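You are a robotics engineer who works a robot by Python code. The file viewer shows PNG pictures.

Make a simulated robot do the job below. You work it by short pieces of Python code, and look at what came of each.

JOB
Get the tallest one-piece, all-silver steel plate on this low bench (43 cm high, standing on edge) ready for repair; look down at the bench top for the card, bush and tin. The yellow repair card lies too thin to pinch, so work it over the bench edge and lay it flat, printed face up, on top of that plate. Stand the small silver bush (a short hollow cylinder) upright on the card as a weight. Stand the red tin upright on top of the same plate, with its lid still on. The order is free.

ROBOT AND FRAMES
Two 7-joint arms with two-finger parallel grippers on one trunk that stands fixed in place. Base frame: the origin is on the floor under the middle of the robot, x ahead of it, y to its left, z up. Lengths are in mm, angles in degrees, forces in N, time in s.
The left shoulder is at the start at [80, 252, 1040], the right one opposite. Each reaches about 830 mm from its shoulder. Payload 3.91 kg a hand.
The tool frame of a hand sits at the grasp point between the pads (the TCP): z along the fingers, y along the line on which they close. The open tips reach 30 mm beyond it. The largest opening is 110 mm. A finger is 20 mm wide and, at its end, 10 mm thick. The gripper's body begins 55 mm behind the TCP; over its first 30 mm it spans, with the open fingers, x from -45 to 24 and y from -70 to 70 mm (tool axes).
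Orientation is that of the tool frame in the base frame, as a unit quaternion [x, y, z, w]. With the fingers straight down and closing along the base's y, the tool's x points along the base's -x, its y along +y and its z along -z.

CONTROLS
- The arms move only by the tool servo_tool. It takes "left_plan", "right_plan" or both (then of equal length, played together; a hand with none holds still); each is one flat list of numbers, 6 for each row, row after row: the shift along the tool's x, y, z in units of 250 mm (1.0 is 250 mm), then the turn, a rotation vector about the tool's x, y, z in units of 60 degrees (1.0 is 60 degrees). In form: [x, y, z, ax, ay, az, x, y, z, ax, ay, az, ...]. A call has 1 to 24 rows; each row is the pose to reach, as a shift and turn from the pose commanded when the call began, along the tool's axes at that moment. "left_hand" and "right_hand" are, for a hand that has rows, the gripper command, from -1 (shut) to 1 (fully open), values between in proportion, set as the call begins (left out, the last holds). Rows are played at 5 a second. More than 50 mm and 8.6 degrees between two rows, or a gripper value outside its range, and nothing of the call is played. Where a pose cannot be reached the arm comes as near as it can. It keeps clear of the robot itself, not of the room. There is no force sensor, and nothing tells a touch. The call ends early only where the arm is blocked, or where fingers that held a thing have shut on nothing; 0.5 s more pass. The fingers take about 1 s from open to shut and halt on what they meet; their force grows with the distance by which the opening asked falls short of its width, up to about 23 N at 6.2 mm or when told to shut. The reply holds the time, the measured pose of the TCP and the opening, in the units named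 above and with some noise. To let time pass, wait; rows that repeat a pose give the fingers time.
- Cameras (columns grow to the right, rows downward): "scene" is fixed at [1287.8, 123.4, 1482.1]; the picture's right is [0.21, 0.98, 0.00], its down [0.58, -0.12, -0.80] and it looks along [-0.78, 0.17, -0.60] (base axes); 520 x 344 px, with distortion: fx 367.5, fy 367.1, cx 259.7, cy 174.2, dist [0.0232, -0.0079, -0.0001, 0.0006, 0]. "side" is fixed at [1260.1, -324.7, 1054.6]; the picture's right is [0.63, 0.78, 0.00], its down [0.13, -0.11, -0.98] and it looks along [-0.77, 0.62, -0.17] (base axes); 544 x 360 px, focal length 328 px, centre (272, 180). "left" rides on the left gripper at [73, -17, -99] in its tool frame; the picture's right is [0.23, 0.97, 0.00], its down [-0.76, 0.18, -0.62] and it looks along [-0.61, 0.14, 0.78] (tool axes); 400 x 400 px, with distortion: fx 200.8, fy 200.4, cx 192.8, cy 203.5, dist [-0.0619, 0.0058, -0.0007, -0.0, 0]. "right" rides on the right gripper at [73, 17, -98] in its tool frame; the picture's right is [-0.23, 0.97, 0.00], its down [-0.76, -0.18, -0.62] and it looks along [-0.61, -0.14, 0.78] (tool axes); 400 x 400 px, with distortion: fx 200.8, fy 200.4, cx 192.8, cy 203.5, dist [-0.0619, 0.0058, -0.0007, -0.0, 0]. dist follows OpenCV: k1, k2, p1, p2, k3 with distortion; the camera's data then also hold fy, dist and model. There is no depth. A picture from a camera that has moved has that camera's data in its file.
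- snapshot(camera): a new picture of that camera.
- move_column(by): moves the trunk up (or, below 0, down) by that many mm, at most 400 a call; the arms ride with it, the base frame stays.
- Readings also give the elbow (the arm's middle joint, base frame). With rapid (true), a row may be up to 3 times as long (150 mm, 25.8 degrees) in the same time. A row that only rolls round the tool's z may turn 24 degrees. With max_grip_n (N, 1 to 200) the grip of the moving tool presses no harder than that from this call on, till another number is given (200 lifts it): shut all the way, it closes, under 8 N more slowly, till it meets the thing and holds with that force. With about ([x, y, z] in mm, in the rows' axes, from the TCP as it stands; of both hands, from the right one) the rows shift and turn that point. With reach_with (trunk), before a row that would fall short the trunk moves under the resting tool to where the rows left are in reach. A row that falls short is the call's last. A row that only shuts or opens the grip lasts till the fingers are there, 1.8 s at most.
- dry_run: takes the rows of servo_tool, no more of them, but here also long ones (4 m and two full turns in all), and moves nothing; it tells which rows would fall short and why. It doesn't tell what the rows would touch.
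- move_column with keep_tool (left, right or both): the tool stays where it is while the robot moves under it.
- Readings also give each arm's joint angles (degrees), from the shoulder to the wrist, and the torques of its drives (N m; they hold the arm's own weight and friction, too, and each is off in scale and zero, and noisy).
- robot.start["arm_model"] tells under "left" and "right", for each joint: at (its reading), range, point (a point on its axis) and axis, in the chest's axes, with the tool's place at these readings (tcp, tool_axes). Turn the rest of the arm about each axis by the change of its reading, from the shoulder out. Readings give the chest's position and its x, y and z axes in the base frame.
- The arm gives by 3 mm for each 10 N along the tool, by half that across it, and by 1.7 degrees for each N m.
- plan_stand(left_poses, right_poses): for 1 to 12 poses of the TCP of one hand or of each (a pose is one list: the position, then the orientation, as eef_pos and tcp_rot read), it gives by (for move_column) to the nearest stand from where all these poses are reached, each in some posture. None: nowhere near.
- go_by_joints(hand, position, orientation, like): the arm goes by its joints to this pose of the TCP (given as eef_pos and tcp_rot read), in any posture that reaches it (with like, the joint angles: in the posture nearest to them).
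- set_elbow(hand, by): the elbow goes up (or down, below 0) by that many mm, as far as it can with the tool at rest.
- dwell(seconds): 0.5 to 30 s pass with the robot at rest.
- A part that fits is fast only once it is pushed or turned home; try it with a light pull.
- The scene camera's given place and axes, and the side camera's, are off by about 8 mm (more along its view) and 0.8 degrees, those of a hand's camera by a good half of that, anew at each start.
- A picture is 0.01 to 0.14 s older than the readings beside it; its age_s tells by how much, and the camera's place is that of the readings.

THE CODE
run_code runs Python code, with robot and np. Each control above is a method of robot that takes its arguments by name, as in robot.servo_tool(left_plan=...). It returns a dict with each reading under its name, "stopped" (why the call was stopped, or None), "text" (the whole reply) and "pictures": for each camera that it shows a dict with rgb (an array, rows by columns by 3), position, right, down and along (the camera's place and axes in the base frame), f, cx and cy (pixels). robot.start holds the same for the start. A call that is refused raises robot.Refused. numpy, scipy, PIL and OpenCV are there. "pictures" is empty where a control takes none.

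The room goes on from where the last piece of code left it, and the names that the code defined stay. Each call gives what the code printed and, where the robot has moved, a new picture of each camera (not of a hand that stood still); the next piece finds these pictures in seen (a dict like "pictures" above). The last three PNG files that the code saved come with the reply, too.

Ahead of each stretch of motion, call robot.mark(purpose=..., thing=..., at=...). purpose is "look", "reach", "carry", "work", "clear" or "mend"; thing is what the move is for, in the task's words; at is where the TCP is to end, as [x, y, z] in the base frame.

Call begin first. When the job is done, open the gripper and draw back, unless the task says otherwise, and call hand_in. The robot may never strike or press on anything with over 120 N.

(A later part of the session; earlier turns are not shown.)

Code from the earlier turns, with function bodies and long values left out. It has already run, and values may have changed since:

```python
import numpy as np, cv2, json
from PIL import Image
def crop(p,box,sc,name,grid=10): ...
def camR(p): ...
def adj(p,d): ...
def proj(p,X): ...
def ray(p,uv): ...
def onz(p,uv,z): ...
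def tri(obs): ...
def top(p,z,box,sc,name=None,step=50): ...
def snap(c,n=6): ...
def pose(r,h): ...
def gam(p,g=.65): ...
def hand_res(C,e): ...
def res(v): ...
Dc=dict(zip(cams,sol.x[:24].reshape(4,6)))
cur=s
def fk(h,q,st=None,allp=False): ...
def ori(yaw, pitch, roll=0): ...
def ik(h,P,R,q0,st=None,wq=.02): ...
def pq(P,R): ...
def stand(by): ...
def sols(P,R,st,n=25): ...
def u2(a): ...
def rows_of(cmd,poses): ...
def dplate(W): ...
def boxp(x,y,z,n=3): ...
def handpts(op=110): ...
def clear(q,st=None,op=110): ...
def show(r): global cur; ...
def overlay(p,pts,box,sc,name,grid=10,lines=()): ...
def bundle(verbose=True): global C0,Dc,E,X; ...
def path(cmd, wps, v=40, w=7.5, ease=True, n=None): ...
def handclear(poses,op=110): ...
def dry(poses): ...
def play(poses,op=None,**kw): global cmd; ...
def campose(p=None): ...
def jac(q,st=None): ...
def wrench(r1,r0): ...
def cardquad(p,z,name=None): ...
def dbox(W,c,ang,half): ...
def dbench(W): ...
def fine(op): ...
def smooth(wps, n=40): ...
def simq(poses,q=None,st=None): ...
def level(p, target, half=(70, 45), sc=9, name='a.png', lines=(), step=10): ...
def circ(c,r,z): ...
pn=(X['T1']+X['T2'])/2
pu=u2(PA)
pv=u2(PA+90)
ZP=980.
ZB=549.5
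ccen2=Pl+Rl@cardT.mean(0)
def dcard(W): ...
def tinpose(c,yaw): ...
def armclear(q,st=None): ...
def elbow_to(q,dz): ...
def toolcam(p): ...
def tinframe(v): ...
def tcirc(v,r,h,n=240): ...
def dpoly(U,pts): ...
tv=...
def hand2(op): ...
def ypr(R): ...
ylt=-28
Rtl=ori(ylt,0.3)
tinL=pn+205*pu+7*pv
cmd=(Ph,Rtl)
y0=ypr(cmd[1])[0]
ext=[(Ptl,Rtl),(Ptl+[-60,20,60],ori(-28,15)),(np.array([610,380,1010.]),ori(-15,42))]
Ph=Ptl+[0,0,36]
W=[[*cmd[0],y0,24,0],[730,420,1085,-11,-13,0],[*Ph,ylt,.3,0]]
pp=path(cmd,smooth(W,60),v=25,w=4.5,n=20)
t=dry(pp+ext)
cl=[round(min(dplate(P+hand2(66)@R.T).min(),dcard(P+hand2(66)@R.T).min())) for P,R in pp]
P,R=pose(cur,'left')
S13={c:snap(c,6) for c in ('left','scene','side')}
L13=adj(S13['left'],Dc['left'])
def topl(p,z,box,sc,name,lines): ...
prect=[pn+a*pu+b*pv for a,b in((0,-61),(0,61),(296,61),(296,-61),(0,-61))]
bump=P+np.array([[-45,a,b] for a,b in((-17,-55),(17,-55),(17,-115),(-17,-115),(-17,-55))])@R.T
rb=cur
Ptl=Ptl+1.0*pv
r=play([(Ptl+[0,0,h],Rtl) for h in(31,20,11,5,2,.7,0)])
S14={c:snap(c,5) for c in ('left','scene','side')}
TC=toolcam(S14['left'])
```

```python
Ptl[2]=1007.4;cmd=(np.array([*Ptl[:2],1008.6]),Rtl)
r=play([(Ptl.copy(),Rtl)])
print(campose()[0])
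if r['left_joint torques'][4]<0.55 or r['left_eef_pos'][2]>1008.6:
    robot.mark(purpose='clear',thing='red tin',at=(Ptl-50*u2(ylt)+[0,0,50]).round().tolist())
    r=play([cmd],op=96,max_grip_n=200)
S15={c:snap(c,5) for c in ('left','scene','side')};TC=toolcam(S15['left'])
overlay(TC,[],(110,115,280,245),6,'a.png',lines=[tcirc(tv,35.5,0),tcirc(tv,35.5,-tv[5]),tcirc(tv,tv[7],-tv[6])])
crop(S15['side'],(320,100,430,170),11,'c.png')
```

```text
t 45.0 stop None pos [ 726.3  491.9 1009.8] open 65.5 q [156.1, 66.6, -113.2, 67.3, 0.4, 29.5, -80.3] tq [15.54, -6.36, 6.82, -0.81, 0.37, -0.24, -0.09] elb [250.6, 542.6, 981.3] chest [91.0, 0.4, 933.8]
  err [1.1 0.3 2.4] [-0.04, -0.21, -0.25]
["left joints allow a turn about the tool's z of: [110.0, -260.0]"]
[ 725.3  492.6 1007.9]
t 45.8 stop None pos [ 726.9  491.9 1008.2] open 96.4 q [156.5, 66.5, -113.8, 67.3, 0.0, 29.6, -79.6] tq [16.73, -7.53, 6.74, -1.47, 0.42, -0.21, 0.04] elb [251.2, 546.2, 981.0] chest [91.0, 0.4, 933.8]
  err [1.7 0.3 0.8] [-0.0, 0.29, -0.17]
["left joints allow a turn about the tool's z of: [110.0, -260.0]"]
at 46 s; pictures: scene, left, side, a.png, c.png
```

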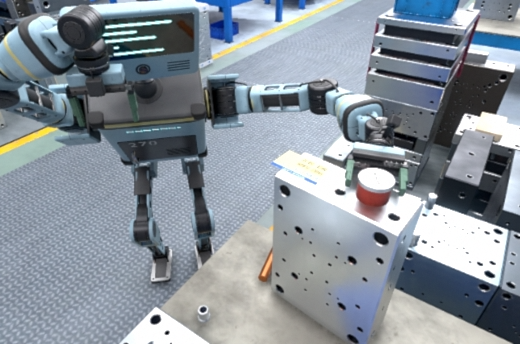

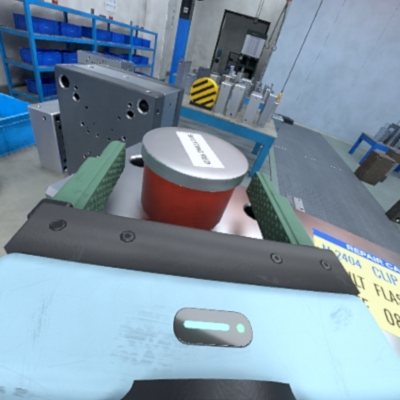

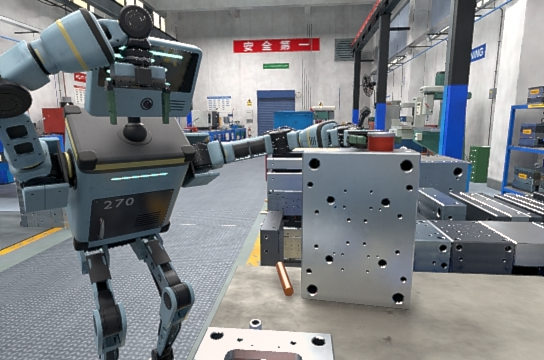

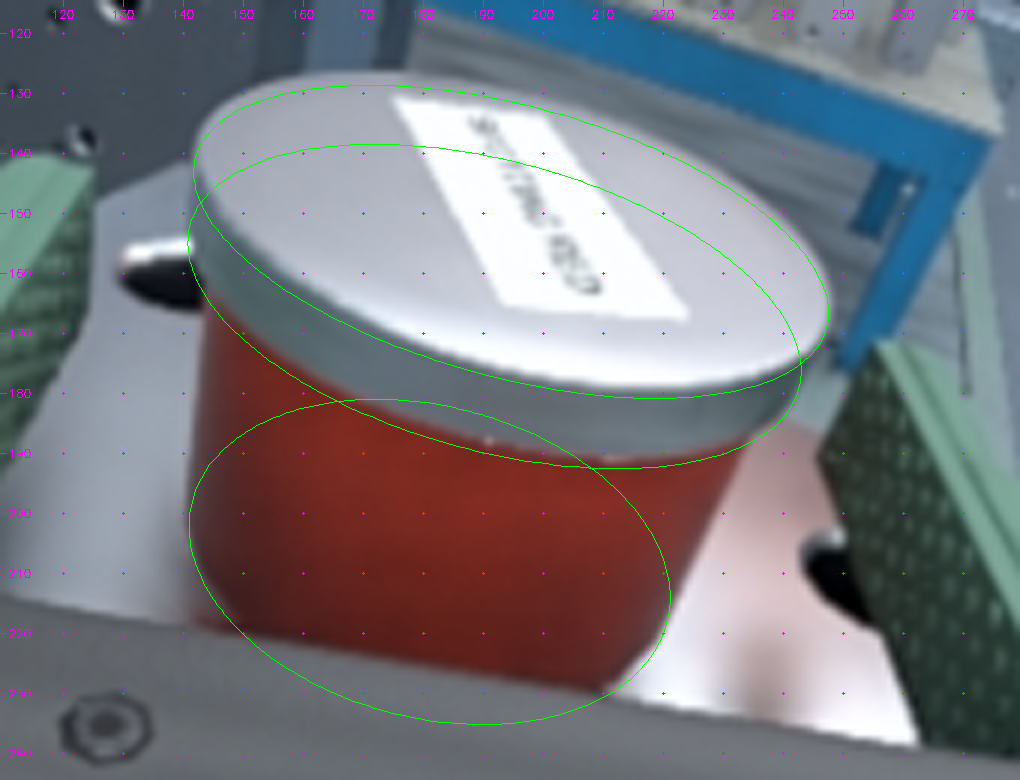

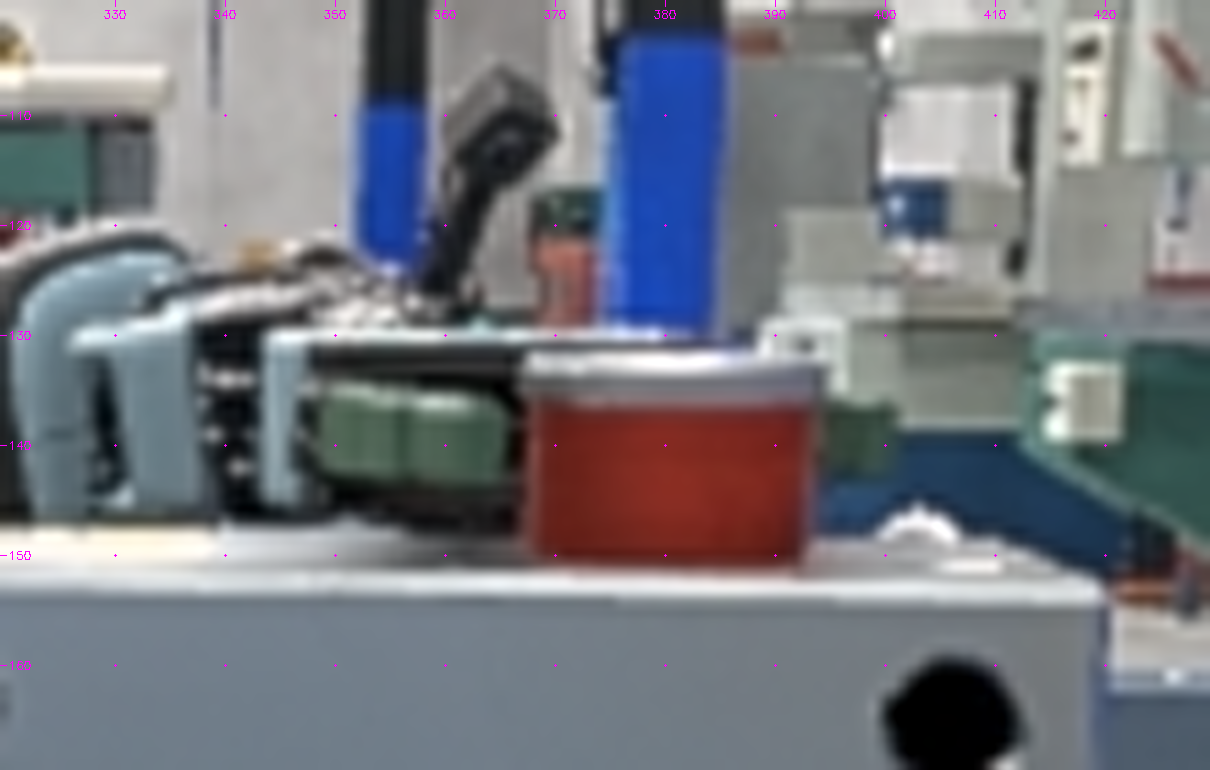

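```python
topl(adj(S15['left'],Dc['left']),ZP,(560,900,300,620),3,'b.png',[prect,circ(tinL,33,ZP),[ccen2+a*pu+b*pv for a,b in((-63.5,-38),(-63.5,38),(63.5,38),(63.5,-38),(-63.5,-38))]])
def dtin(W): 
    W=np.atleast_2d(W);d=np.c_[np.linalg.norm(W[:,:2]-(tinL+pv)[:2],axis=1)-37,W[:,2]-(ZP+48)];return np.linalg.norm(np.maximum(d,0),axis=1)+np.minimum(d.max(1),0)
yc=-20;Rc=ori(yc,45)
def presspose(a,h): return pn*[1,1,0]+a*pu+[0,0,ZP+h]-Rc@[-10,0,30]
Pc0=presspose(46,0);print(Pc0)
W=[[*cmd[0],ylt,.3,0],[*(cmd[0]-38*u2(ylt)+[0,0,42]),ylt,8,0],[645,445,1052,-24,30,0],[*presspose(46,24),yc,45,0]]
sm=smooth(W,80);pp=path(cmd,sm,v=24,w=6);t=dry(pp+[(Pc0,Rc),(presspose(88,0),Rc)]);print(len(pp),t)
cl=[(round(dplate(P+hand2(96)@R.T).min()),round(dtin(P+hand2(96)@R.T).min())) for P,R in pp];print(cl)
for q in simq(pp+[(Pc0,Rc),(presspose(88,0),Rc)]): print(armclear(q[:7]),q)
if t.startswith('every') and min(c[1] for c in cl)>=9:
    robot.mark(purpose='reach',thing='yellow repair card',at=Pc0.round().tolist())
    r=play(pp)
    S16={c:snap(c,5) for c in ('left','scene','side')};L16=adj(S16['left'],Dc['left']);print(campose(S16['left'])[0])
    crect=lambda c:[c+a*pu+b*pv for a,b in((-63.5,-38),(-63.5,38),(63.5,38),(63.5,-38),(-63.5,-38))]
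    topl(L16,ZP,(500,820,260,560),3,'a.png',[prect,crect(ccen2)])
```

```text
[ 612.2  380.2 1008.3]
11 every row is in reach
[(13, 9), (33, 10), (55, 20), (54, 20), (52, 15), (51, 14), (49, 17), (44, 25), (37, 37), (28, 54), (24, 63)]
(152, 177) [ 159.6   67.  -116.1   67.7   -2.6   30.2  -76.6    0.   247.4  548.2  985.7]
(172, 196) [ 166.2   67.1 -121.    67.3   -8.2   32.7  -69.5    0.   238.9  549.1  998.6]
(195, 218) [ 170.    68.  -120.4   67.6  -20.3   36.6  -58.2    0.   229.7  551.4 1004.6]
(206, 227) [ 170.    69.9 -114.7   71.   -37.1   40.8  -43.9    0.   221.6  555.6 1001.2]
(208, 228) [ 170.    70.6 -110.2   75.3  -50.7   44.9  -31.     0.   218.   556.9 1001. ]
(207, 225) [ 170.    70.3 -106.6   79.4  -61.1   49.8  -19.9    0.   218.4  556.1 1003.6]
(208, 224) [ 170.    69.4 -103.6   82.7  -68.4   55.6  -11.     0.   221.4  553.7 1008.1]
(208, 221) [ 170.    68.3 -101.4   85.8  -73.2   61.2   -3.8    0.   225.2  550.8 1012.8]
(204, 216) [ 170.    67.2 -100.2   88.9  -76.3   65.7    2.3    0.   229.5  547.7 1017.2]
(200, 209) [ 170.    65.8  -99.6   91.7  -78.4   69.6    7.7    0.   234.6  543.9 1021.8]
(198, 206) [ 170.    65.1  -99.4   93.   -79.1   71.4   10.3    0.   237.5  541.7 1024.4]
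(177, 184) [ 168.3   67.  -100.4   96.1  -80.6   68.8   11.3    0.   232.9  547.3 1013.9]
(174, 184) [ 165.7   63.8 -100.3   86.   -78.3   67.7    3.6    0.   250.2  538.1 1017.3]
t 48.5 stop None pos [ 614.   381.1 1031.8] open 96.4 q [164.9, 65.2, -92.6, 92.6, -81.2, 73.8, 10.3] tq [14.15, -7.64, 6.49, -1.99, -0.04, -0.67, -0.09] elb [242.7, 541.4, 1014.0] chest [91.1, 0.4, 933.3]
  err [ 1.8  0.9 -0.5] [0.18, 0.07, -0.25]
["left joints allow a turn about the tool's z of: [180.0, -160.0]"]
[ 613.3  380.1 1032.4]
at 48 s; pictures: scene, left, side, b.png, a.png
```

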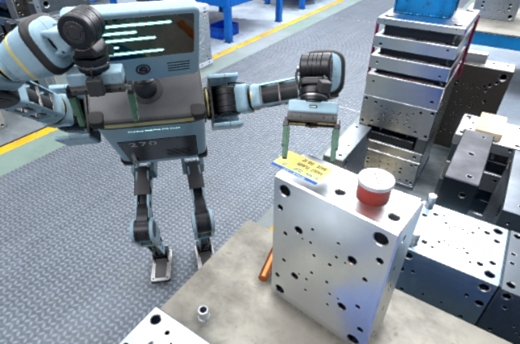

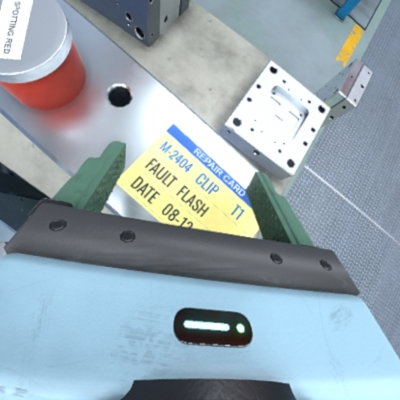

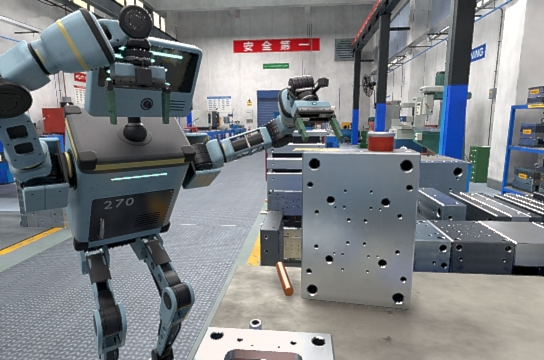

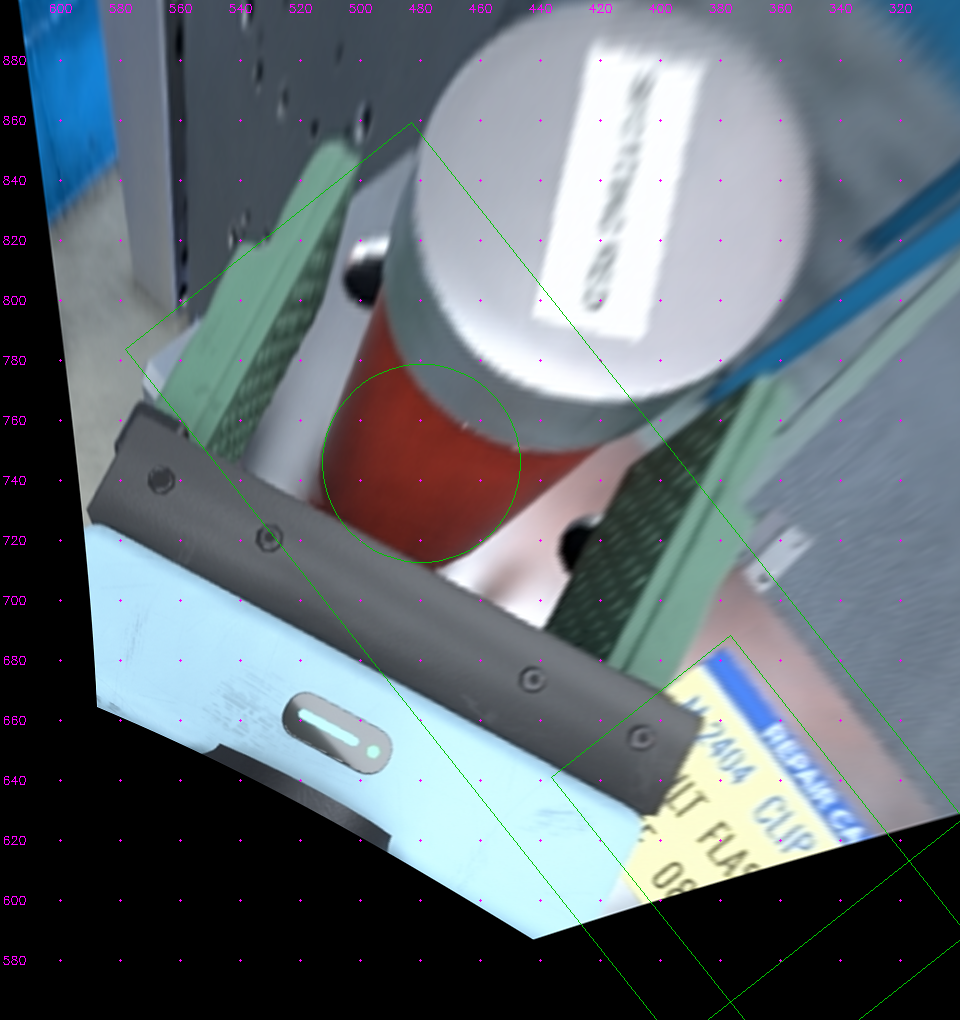

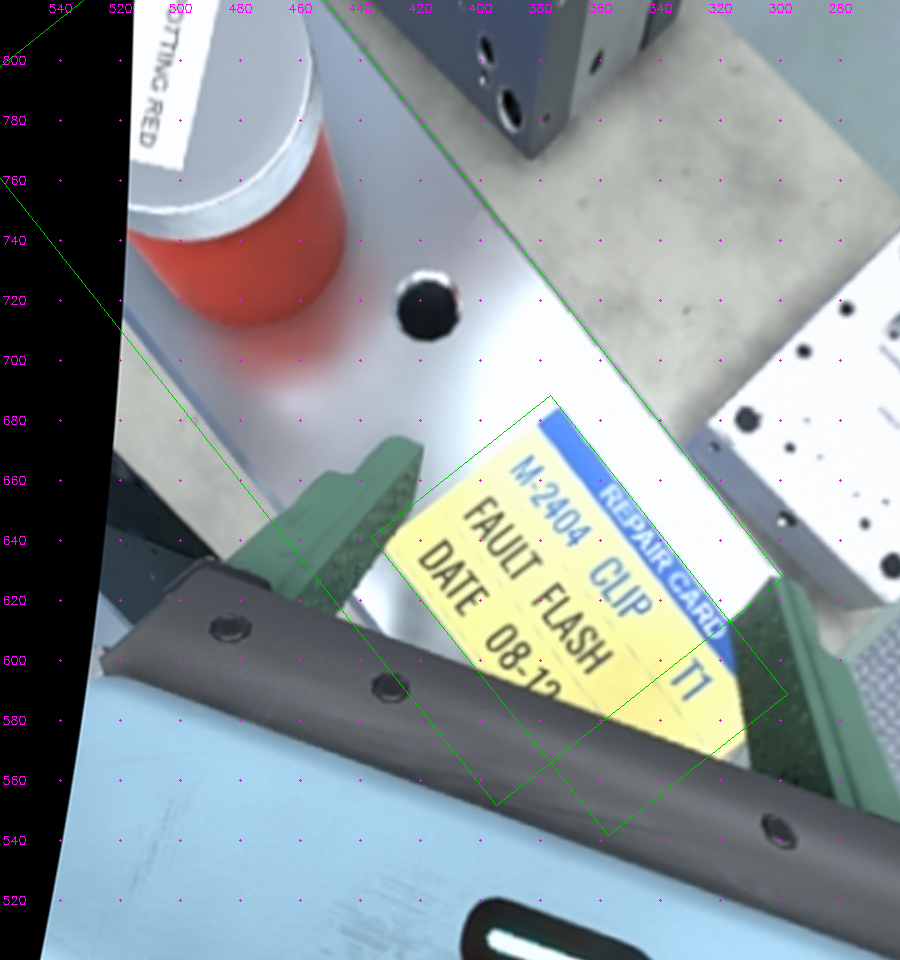

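```python
rb=cur
r=play([(presspose(46,h),Rc) for h in(20,13,7,3,0,-1.8)],op=46)
print(wrench(r,rb),campose()[0])
robot.mark(purpose='work',thing='yellow repair card',at=presspose(91,0).round().tolist())
dz=r['left_eef_pos'][2]-cmd[0][2];dq=r['left_joint torques'][5]-rb['left_joint torques'][5];print(dz,dq)
if r['stopped'] is None and (dz>.8 or abs(dq)>.4):
    r=play(path(cmd,[(presspose(91,-1.8),Rc)],v=7))
S17={c:snap(c,5) for c in ('left','scene','side')};L17=adj(S17['left'],Dc['left']);print(campose(S17['left'])[0])
topl(L17,ZP,(500,820,260,560),3,'a.png',[prect,crect(ccen2)])
topl(adj(S17['scene'],Dc['scene']),ZP-2,(500,820,260,560),3,'b.png',[prect])
```

```text
t 49.9 stop None pos [ 611.   380.7 1008. ] open 46.2 q [153.5, 67.2, -80.9, 96.2, -86.0, 74.9, 11.8] tq [11.4, -4.44, 5.05, -0.29, 0.03, -0.1, 0.0] elb [247.9, 545.4, 986.1] chest [91.2, 0.3, 932.7]
  err [-1.2  0.5  1.5] [0.13, -0.18, -0.26]
["left joints allow a turn about the tool's z of: [180.0, -160.0]"]
[12.48, -0.88, 11.83, 0.49, 2.63, -0.57] [ 611.3  379.8 1008.6]
1.5157287525380525 0.5700000000000001
t 51.8 stop None pos [ 645.6  407.8 1009.2] open 46.0 q [149.7, 63.4, -77.2, 85.2, -86.1, 75.8, 3.9] tq [12.42, -2.92, 4.81, -1.11, -0.37, -0.3, -0.13] elb [271.3, 537.7, 982.2] chest [91.2, 0.0, 930.5]
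  err [-1.9 -0.4  2.7] [0.11, -0.07, -0.16]
["left joints allow a turn about the tool's z of: [170.0, -160.0]"]
[ 645.8  408.4 1008.9]
at 52 s; pictures: scene, left, side, a.png, b.png
```

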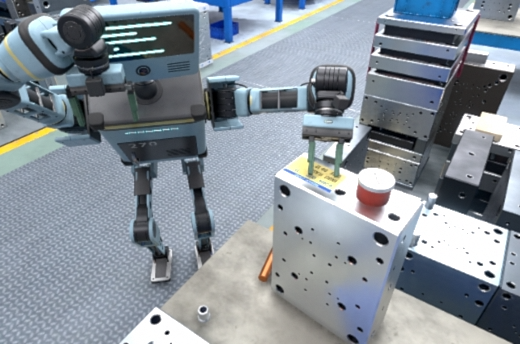

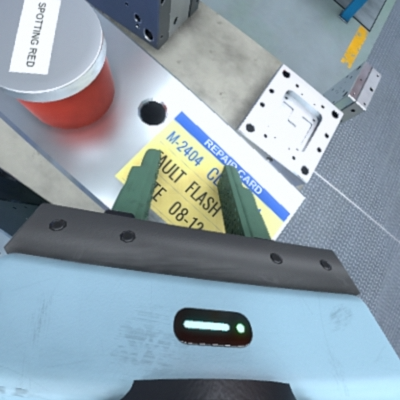

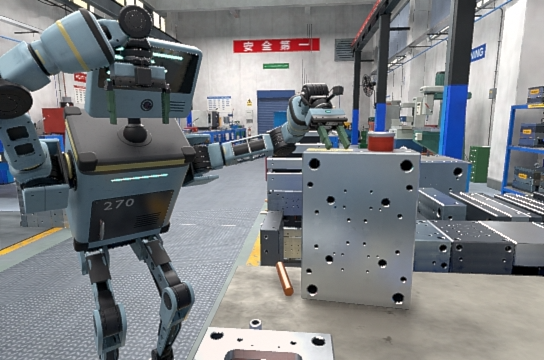

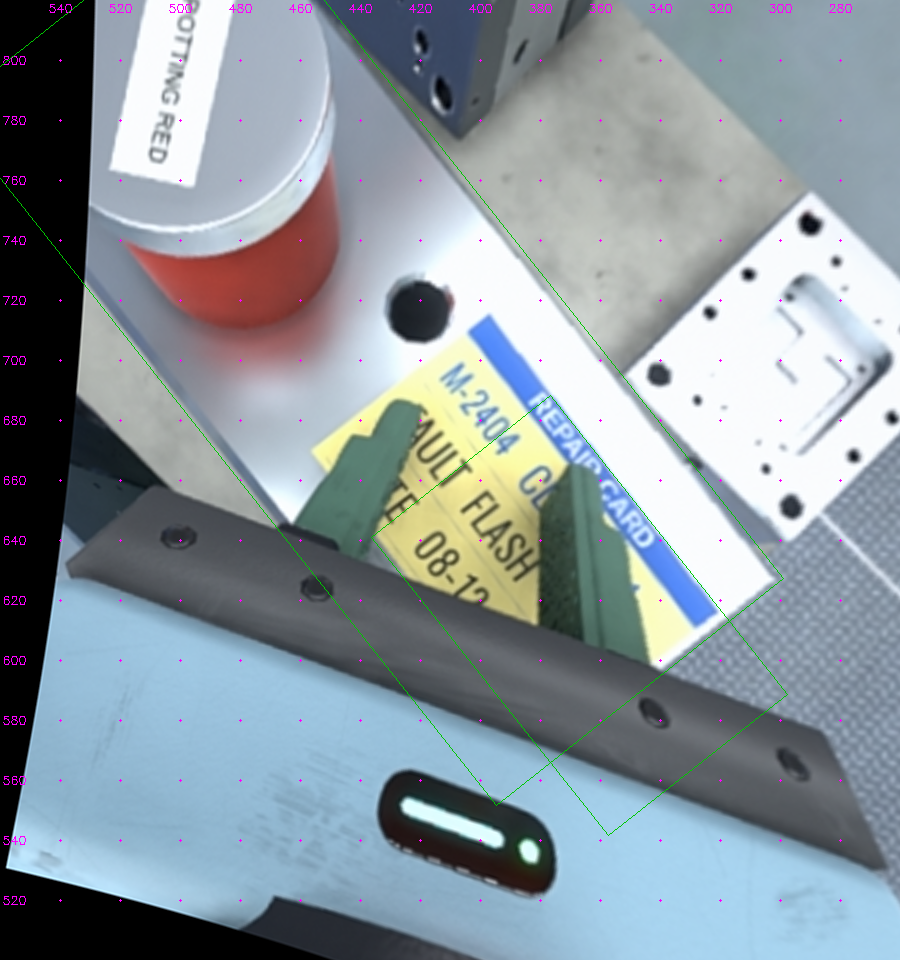

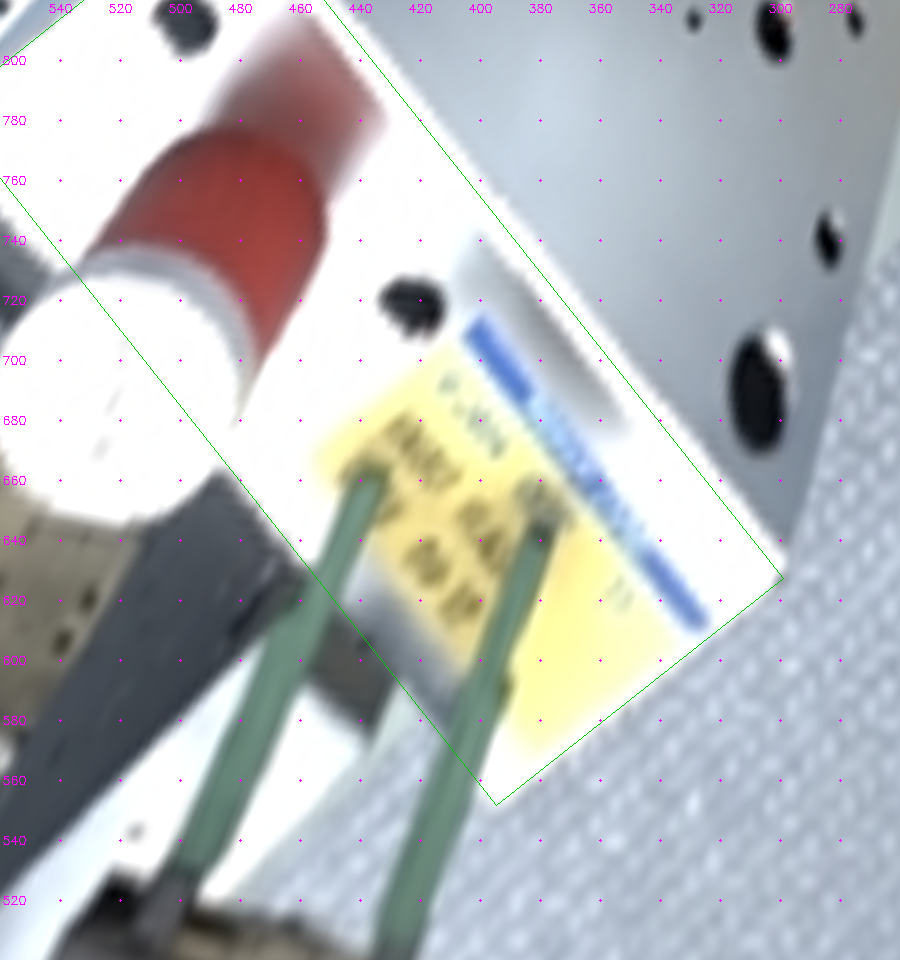

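```python
ccen2=np.array([642,389,ZP])
bushc=np.array([675.5,96,ZB]);yb=-20;Rb=ori(yb,45)
def bushpose(c,R): z=R[:,2];f=z*[1,1,0]/np.linalg.norm(z[:2]);return c+9*f+[0,0,16.5]-30*z
Pb=bushpose(bushc,Rb);Pbh=Pb-25*u2(yb)+[0,0,45];print(Pb)
c1=(cmd[0]+[0,0,12],cmd[1])
W=[[*c1[0],yc,45,0],[638,370,1045,yc,45,0],[622,230,1030,yb,45,0],[618,140,880,yb,45,0],[*Pbh,yb,45,0]]
pp=[(cmd[0]+[0,0,4],cmd[1]),c1]+path(c1,smooth(W,80),v=44,w=6);t=dry(pp+[(Pb,Rb)]);print(len(pp),t)
for (P,R),q in zip(pp+[(Pb,Rb)],simq(pp+[(Pb,Rb)])): print(P,round(dplate(P+hand2(60)@R.T).min()),round(dtin(P+hand2(60)@R.T).min()),armclear(q[:7])[0],q)
```

```text
[664.  100.2 587.2]
18 every row is in reach
[ 647.5  408.2 1010.5] 2 33 172 [149.9  63.  -77.2  84.5 -86.2  76.1   4.    0.  270.8 535.4 983.7]
[ 647.5  408.2 1018.5] 10 33 178 [150.7  62.3 -77.   83.5 -86.1  77.    3.7   0.  273.  533.2 987.3]
[ 643.3  393.6 1032.6] 24 46 184 [152.3  61.  -76.7  84.1 -86.3  78.6   6.    0.  277.1 528.8 994.5]
[ 635.8  356.4 1044.8] 37 79 186 [ 153.9   58.6  -76.7   87.7  -87.3   79.6   12.2    0.   285.   521.  1003.8]
[ 630.2  315.4 1042.5] 34 116 181 [ 154.2   56.4  -77.2   92.3  -89.    79.2   19.2    0.   294.2  513.  1008.7]
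[ 625.7  274.3 1038.1] 30 154 178 [ 154.4   53.4  -77.8   96.   -90.8   78.7   25.9    0.   306.2  501.8 1014.4]
[ 622.2  233.6 1030.9] 41 183 174 [ 154.3   49.9  -78.6   98.8  -93.    78.2   32.3    0.   320.2  487.6 1020. ]
[ 620.4  199.8 1008.3] 56 206 164 [ 152.8   47.4  -79.9  102.4  -96.2   76.5   38.5    0.   332.5  477.  1017.5]
[619.2 176.4 974.1] 52 224 150 [ 150.1   46.2  -81.7  106.4 -100.5   74.1   43.9    0.   341.7  471.7 1007.4]
[618.5 158.4 936.8] 61 241 136 [ 146.9   45.3  -83.7  109.7 -105.5   71.8   48.8    0.   350.1  467.4  994.3]
[618.1 144.6 897.6] 74 253 127 [ 143.4   44.4  -85.9  112.4 -111.    69.5   53.2    0.   357.8  463.5  978.8]
[618.3 135.  857.3] 83 262 122 [ 139.5   43.7  -88.1  114.1 -116.9   67.4   57.     0.   364.2  460.2  961. ]
[620.  126.9 816.6] 90 269 120 [ 135.4   42.7  -90.3  114.6 -123.    65.2   60.2    0.   370.3  455.6  941.6]
[623.  120.  775.8] 96 274 117 [ 131.1   41.4  -92.4  113.9 -129.1   63.    62.9    0.   375.8  449.8  920.8]
[627.1 114.6 734.9] 99 277 115 [ 126.8   40.   -94.3  112.1 -135.    60.5   65.1    0.   380.   443.   899.1]
[632.  110.9 693.8] 101 279 114 [ 122.4   38.5  -96.   109.2 -140.5   57.7   66.8    0.   382.6  435.7  876.8]
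[637.6 109.  652.8] 101 279 115 [ 118.1   36.8  -97.4  105.3 -145.5   54.5   68.2    0.   383.6  427.7  854.5]
[640.5 108.7 632.2] 101 278 115 [ 116.    36.   -98.   103.  -147.8   52.7   68.9    0.   383.5  423.5  843.5]
[664.  100.2 587.2] 106 278 115 [ 112.1   31.1  -98.9   92.7 -150.5   47.    68.5    0.   390.3  398.8  820. ]
at 52 s; pictures: scene, side
```

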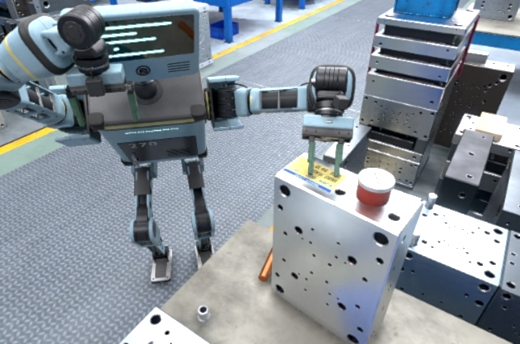

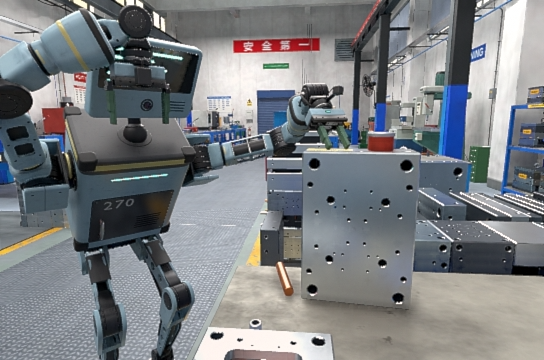

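```python
robot.mark(purpose='reach',thing='small silver bush',at=Pb.round().tolist())
r=play(pp)
S18={c:snap(c,5) for c in ('left','scene','side')};L18=adj(S18['left'],Dc['left']);print(campose(S18['left'])[0])
overlay(L18,[],(130,90,260,220),7,'a.png',lines=[circ(bushc,14.5,584),circ(bushc,17.5,ZB+6)])
topl(L18,584,(630,720,50,140),8,'c.png',[circ(bushc,14.5,584)])
topl(adj(S18['scene'],Dc['scene']),ZP-2,(500,820,260,560),3,'b.png',[prect])
```

```text
t 55.9 stop None pos [639.9 109.6 631.2] open 45.9 q [115.7, 35.9, -98.4, 102.8, -148.3, 52.4, 69.0] tq [19.25, 1.29, 7.21, 2.21, -0.52, -0.19, -0.02] elb [383.2, 421.5, 845.4] chest [91.1, 0.6, 933.3]
  err [-0.6  0.9 -1. ] [0.13, 0.08, -0.15]
["left joints allow a turn about the tool's z of: [290.0, -150.0]"]
[639.3 109.6 631.4]
at 56 s; pictures: scene, left, side, a.png, c.png, b.png
```

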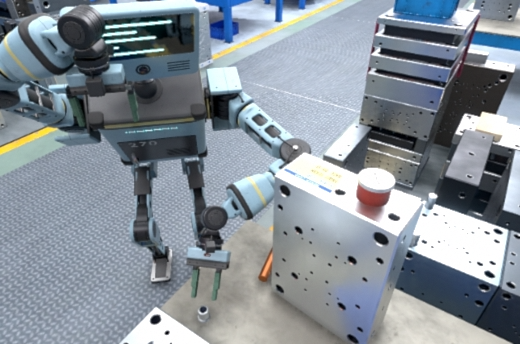

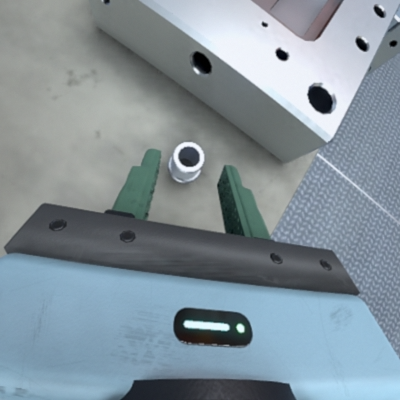

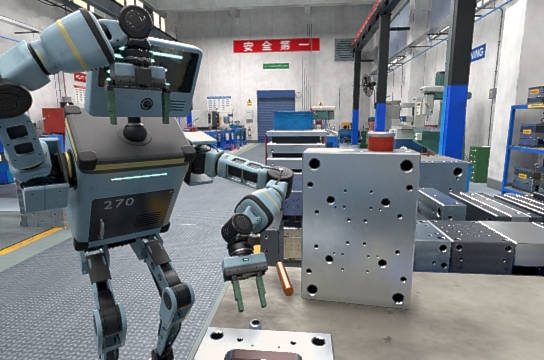

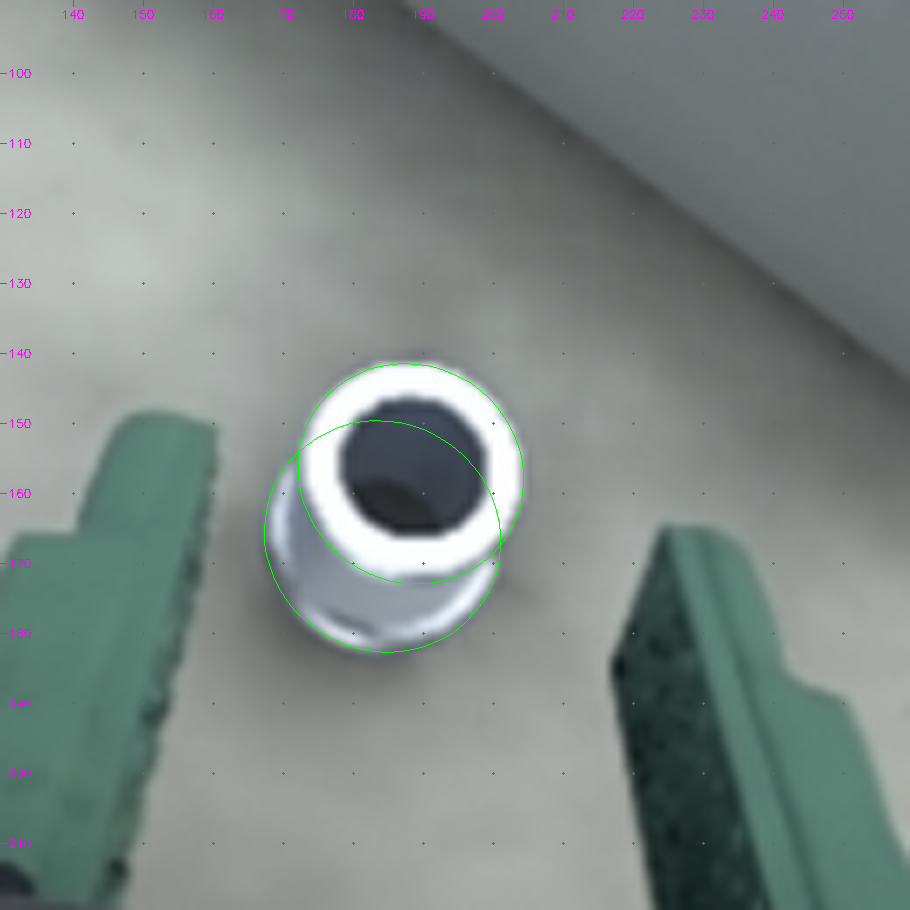

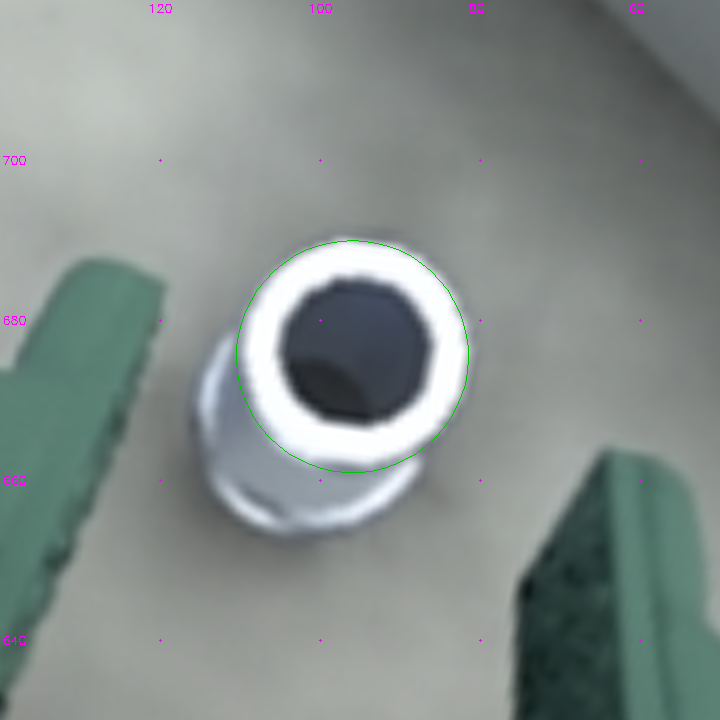

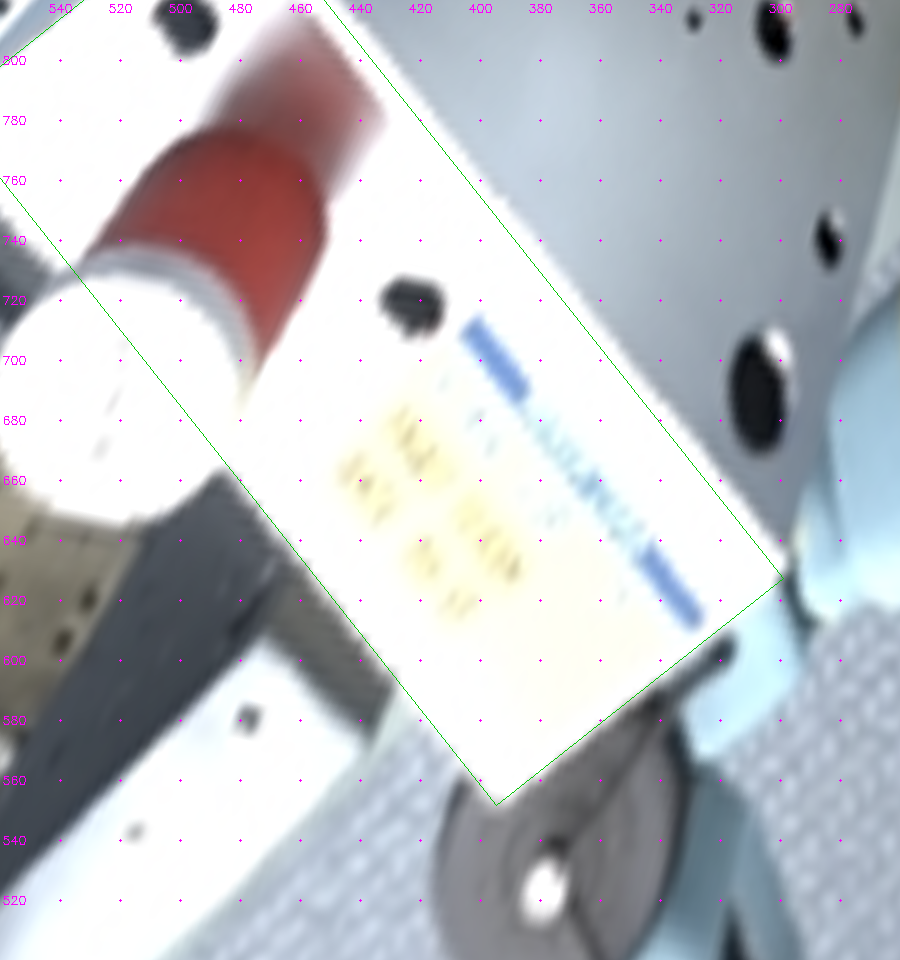

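```python
bushc=np.array([676.7,95.2,ZB]);Pb=bushpose(bushc,Rb);D=cmd[0]-Pb
r=play([(Pb+D*f,Rb) for f in(.85,.55,.27,.08,0)])
if r['stopped'] is None: r=play([cmd],op=0)
S19={c:snap(c,4) for c in ('left',)};L19=adj(S19['left'],Dc['left']);print(campose(S19['left'])[0])
overlay(L19,[],(130,100,260,230),7,'a.png',lines=[circ(bushc,14,584),circ(bushc,17,ZB+6)])
bl=ccen2-4*pu;bl[2]=ZP+.7;Pbl=bushpose(bl,Rb);print(Pbl)
W=[[*cmd[0],yb,45,0],[658,103,650,yb,45,0],[625,140,885,yb,45,0],[622,230,1040,yb,45,0],[624,335,1058,yb,45,0],[*(Pbl+[0,0,20]),yb,45,0]]
pp=[(cmd[0]+[0,0,6],Rb)]+path(cmd,smooth(W,80),v=42,w=6);t=dry(pp+[(Pbl,Rb)]);print(len(pp),t)
print([(round(dplate(P+hand2(30)@R.T).min()),round(dplate(circ(bushc+P-Pb,17.5,(bushc+P-Pb)[2])).min())) for P,R in pp])
```

```text
t 57.4 stop None pos [664.7 100.5 588.1] open 45.9 q [111.8, 30.8, -99.2, 91.9, -150.6, 46.5, 68.4] tq [20.05, 0.48, 6.99, 1.58, -0.42, -0.14, -0.07] elb [390.4, 399.7, 822.3] chest [90.8, -0.2, 934.2]
  err [-0.5  1.1  0.9] [0.15, -0.08, -0.26]
["left joints allow a turn about the tool's z of: [290.0, -150.0]"]
t 58.5 stop None pos [664.7 100.9 588.6] open 32.4 q [111.6, 31.0, -99.0, 92.0, -150.8, 46.1, 68.4] tq [17.68, 0.77, 5.95, 1.21, -0.38, 0.11, -0.03] elb [390.6, 396.1, 820.8] chest [90.6, -0.3, 934.2]
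  err [-0.5  1.5  1.4] [-0.12, -0.14, -0.24]
["left joints allow a turn about the tool's z of: [290.0, -150.0]"]
[666.3  99.7 586.8]
[ 627.4  390.7 1018.4]
18 every row is in reach
[(106, 188), (106, 187), (103, 183), (100, 179), (97, 173), (94, 167), (89, 159), (84, 151), (75, 141), (64, 129), (52, 113), (57, 93), (65, 68), (48, 42), (46, 37), (50, 40), (40, 30), (30, 21)]
at 59 s; pictures: scene, left, side, a.png
```

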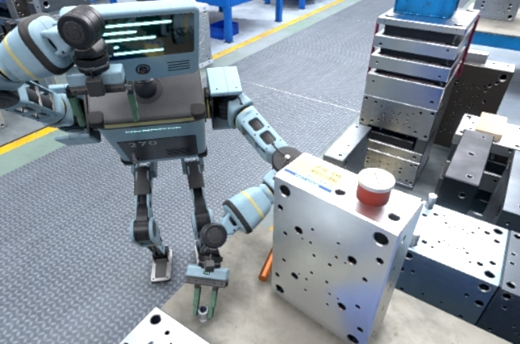

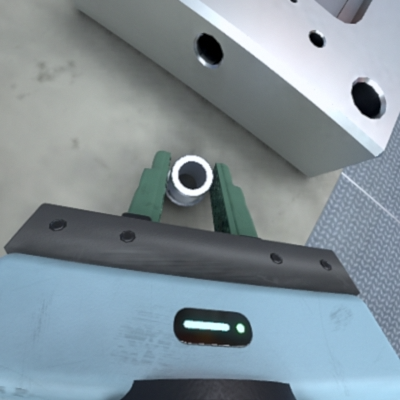

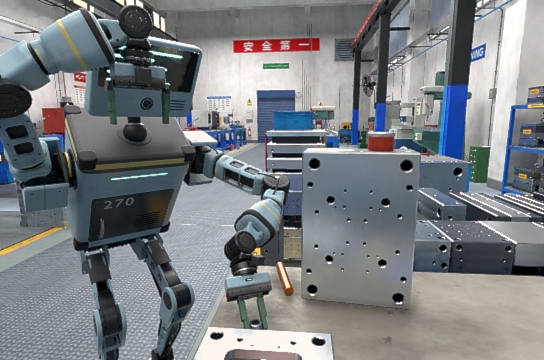

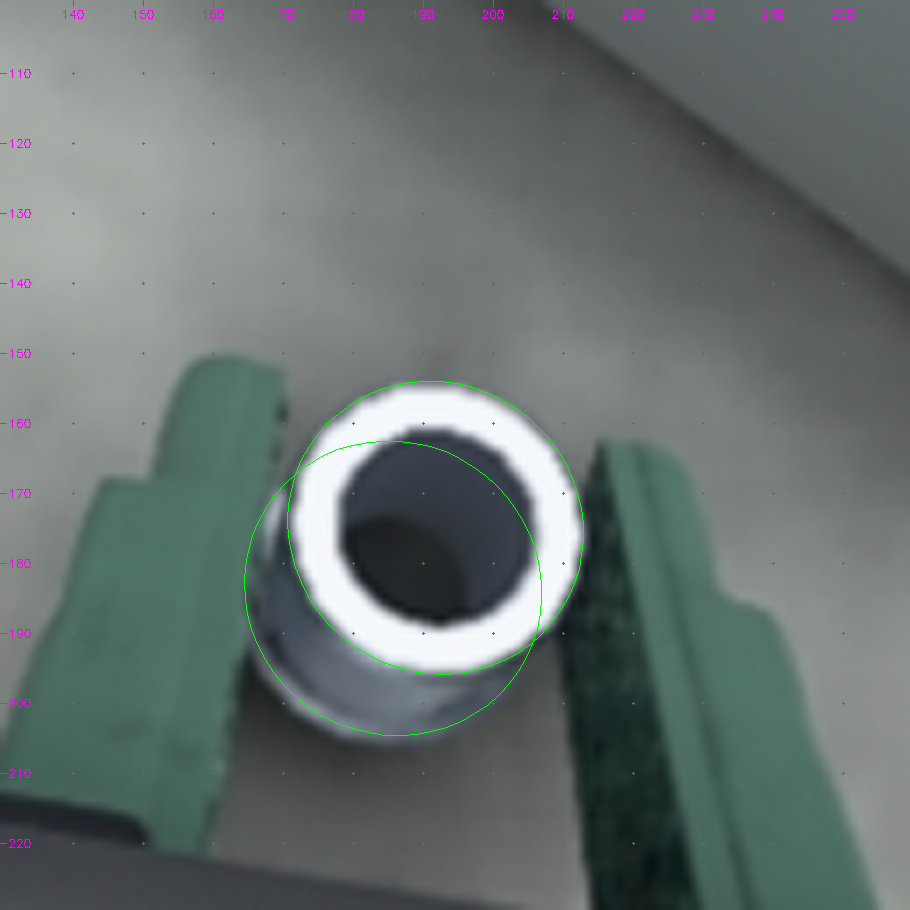

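```python
robot.mark(purpose='carry',thing='small silver bush',at=Pbl.round().tolist())
r=play([(Pb+[0,0,h],Rb) for h in(1,2.5,5,8)])
S20={c:snap(c,4) for c in ('left','scene')}
a=overlay(S19['left'],[],(145,130,245,225),7,'a.png');b=overlay(S20['left'],[],(145,130,245,225),7,'a.png');Image.fromarray(np.hstack([a,b])).save('a.png')
crop(S20['scene'],(180,285,225,330),20,'b.png',5)
```

```text
t 59.8 stop None pos [664.5 101.5 594.6] open 32.1 q [112.3, 31.3, -98.7, 92.9, -149.9, 47.0, 67.9] tq [20.98, 1.15, 7.56, 2.1, -0.58, -0.26, -0.02] elb [388.6, 399.7, 826.1] chest [90.8, -0.2, 934.2]
  err [-0.7  2.1 -0.6] [0.07, 0.09, -0.3]
["left joints allow a turn about the tool's z of: [290.0, -150.0]"]
at 60 s; pictures: scene, left, side, a.png, b.png
```

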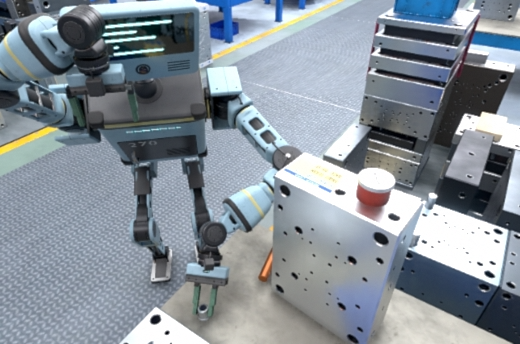

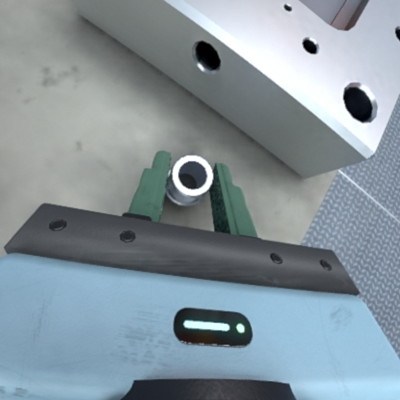

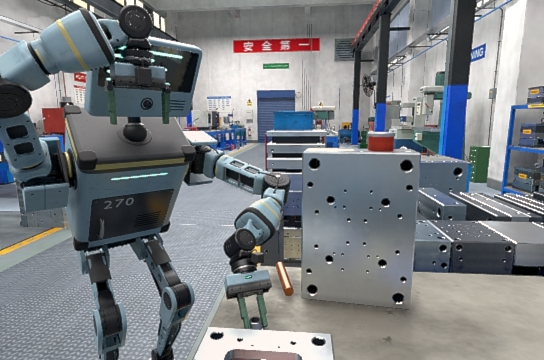

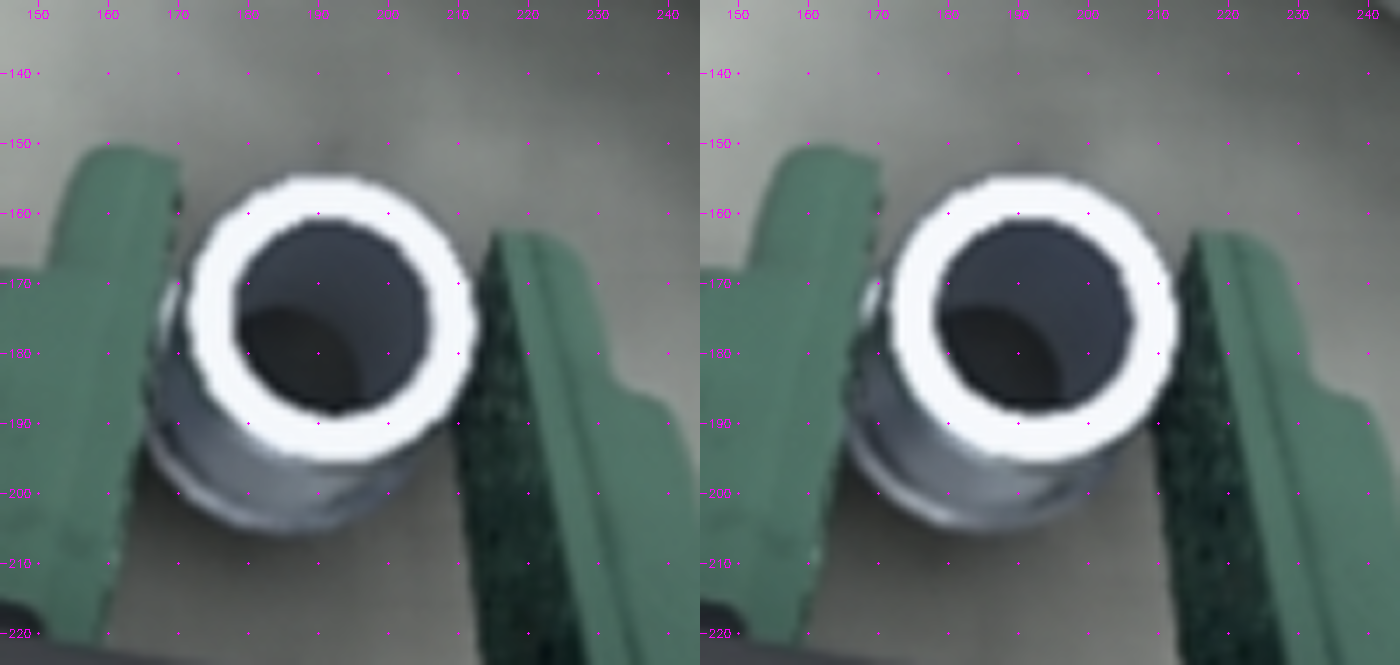

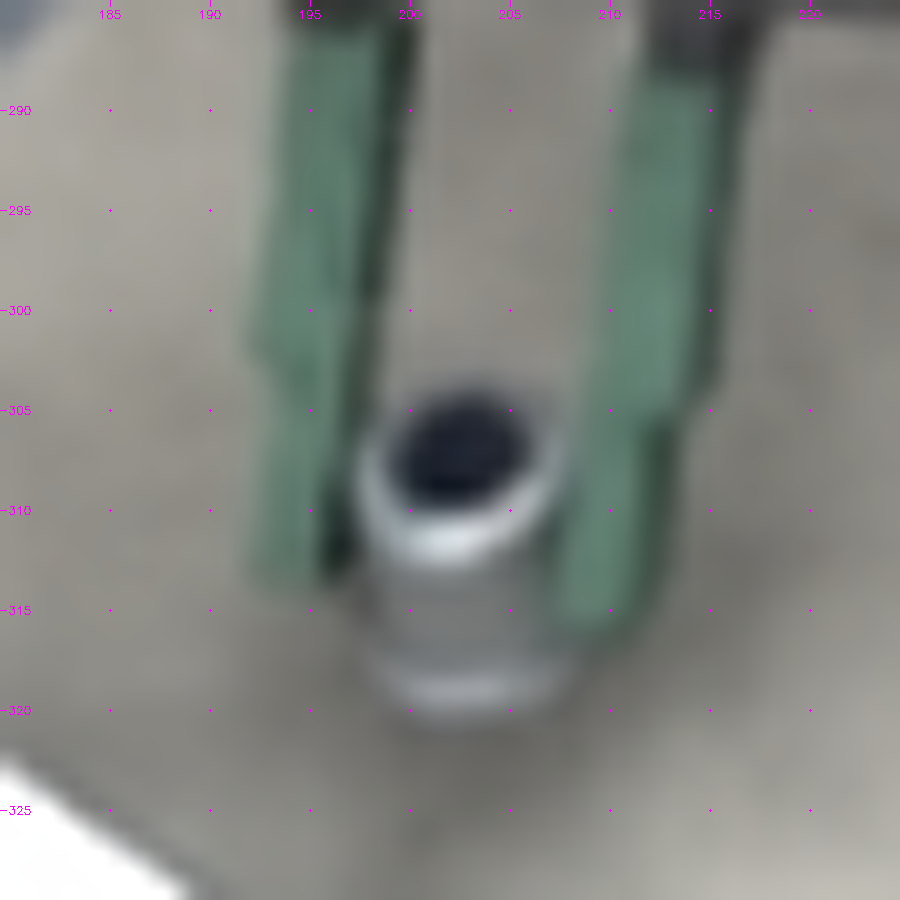

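```python
W=[[*cmd[0],yb,45,0],[658,103,655,yb,45,0],[625,140,885,yb,45,0],[622,230,1040,yb,45,0],[624,335,1058,yb,45,0],[*(Pbl+[0,0,20]),yb,45,0]]
dense=path(cmd,smooth(W,120),ease=False,n=400)
wv=np.r_[.2,.45,.7,.9,np.ones(16),.85,.65,.4,.2];idx=np.round(np.cumsum(wv)/wv.sum()*400).astype(int)-1
pp=[dense[i] for i in idx];t=dry(pp);print(t)
if t.startswith('every'): r=play(pp)
S21={c:snap(c,4) for c in ('left','scene','side')};L21=adj(S21['left'],Dc['left']);print(campose(S21['left'])[0])
a=overlay(S19['left'],[],(145,130,245,225),7,'a.png');b=overlay(S21['left'],[],(145,130,245,225),7,'a.png');Image.fromarray(np.hstack([a,b])).save('a.png')
crop(S21['side'],(295,105,400,165),11,'b.png')
topl(L21,ZP,(520,800,280,540),3,'c.png',[prect,circ(bl,17,ZP)])
```

```text
every row is in reach
t 65.0 stop None pos [ 628.4  391.4 1039.7] open 32.1 q [149.0, 62.2, -70.7, 87.5, -88.2, 81.6, 8.1] tq [15.4, -4.46, 6.34, -0.76, -0.23, -0.98, -0.05] elb [271.8, 532.9, 987.4] chest [92.0, 0.5, 933.1]
  err [1.  0.7 1.3] [0.03, -0.01, 0.07]
["left joints allow a turn about the tool's z of: [180.0, -160.0]"]
[ 626.8  391.4 1038.8]
at 65 s; pictures: scene, left, side, a.png, b.png, c.png
```

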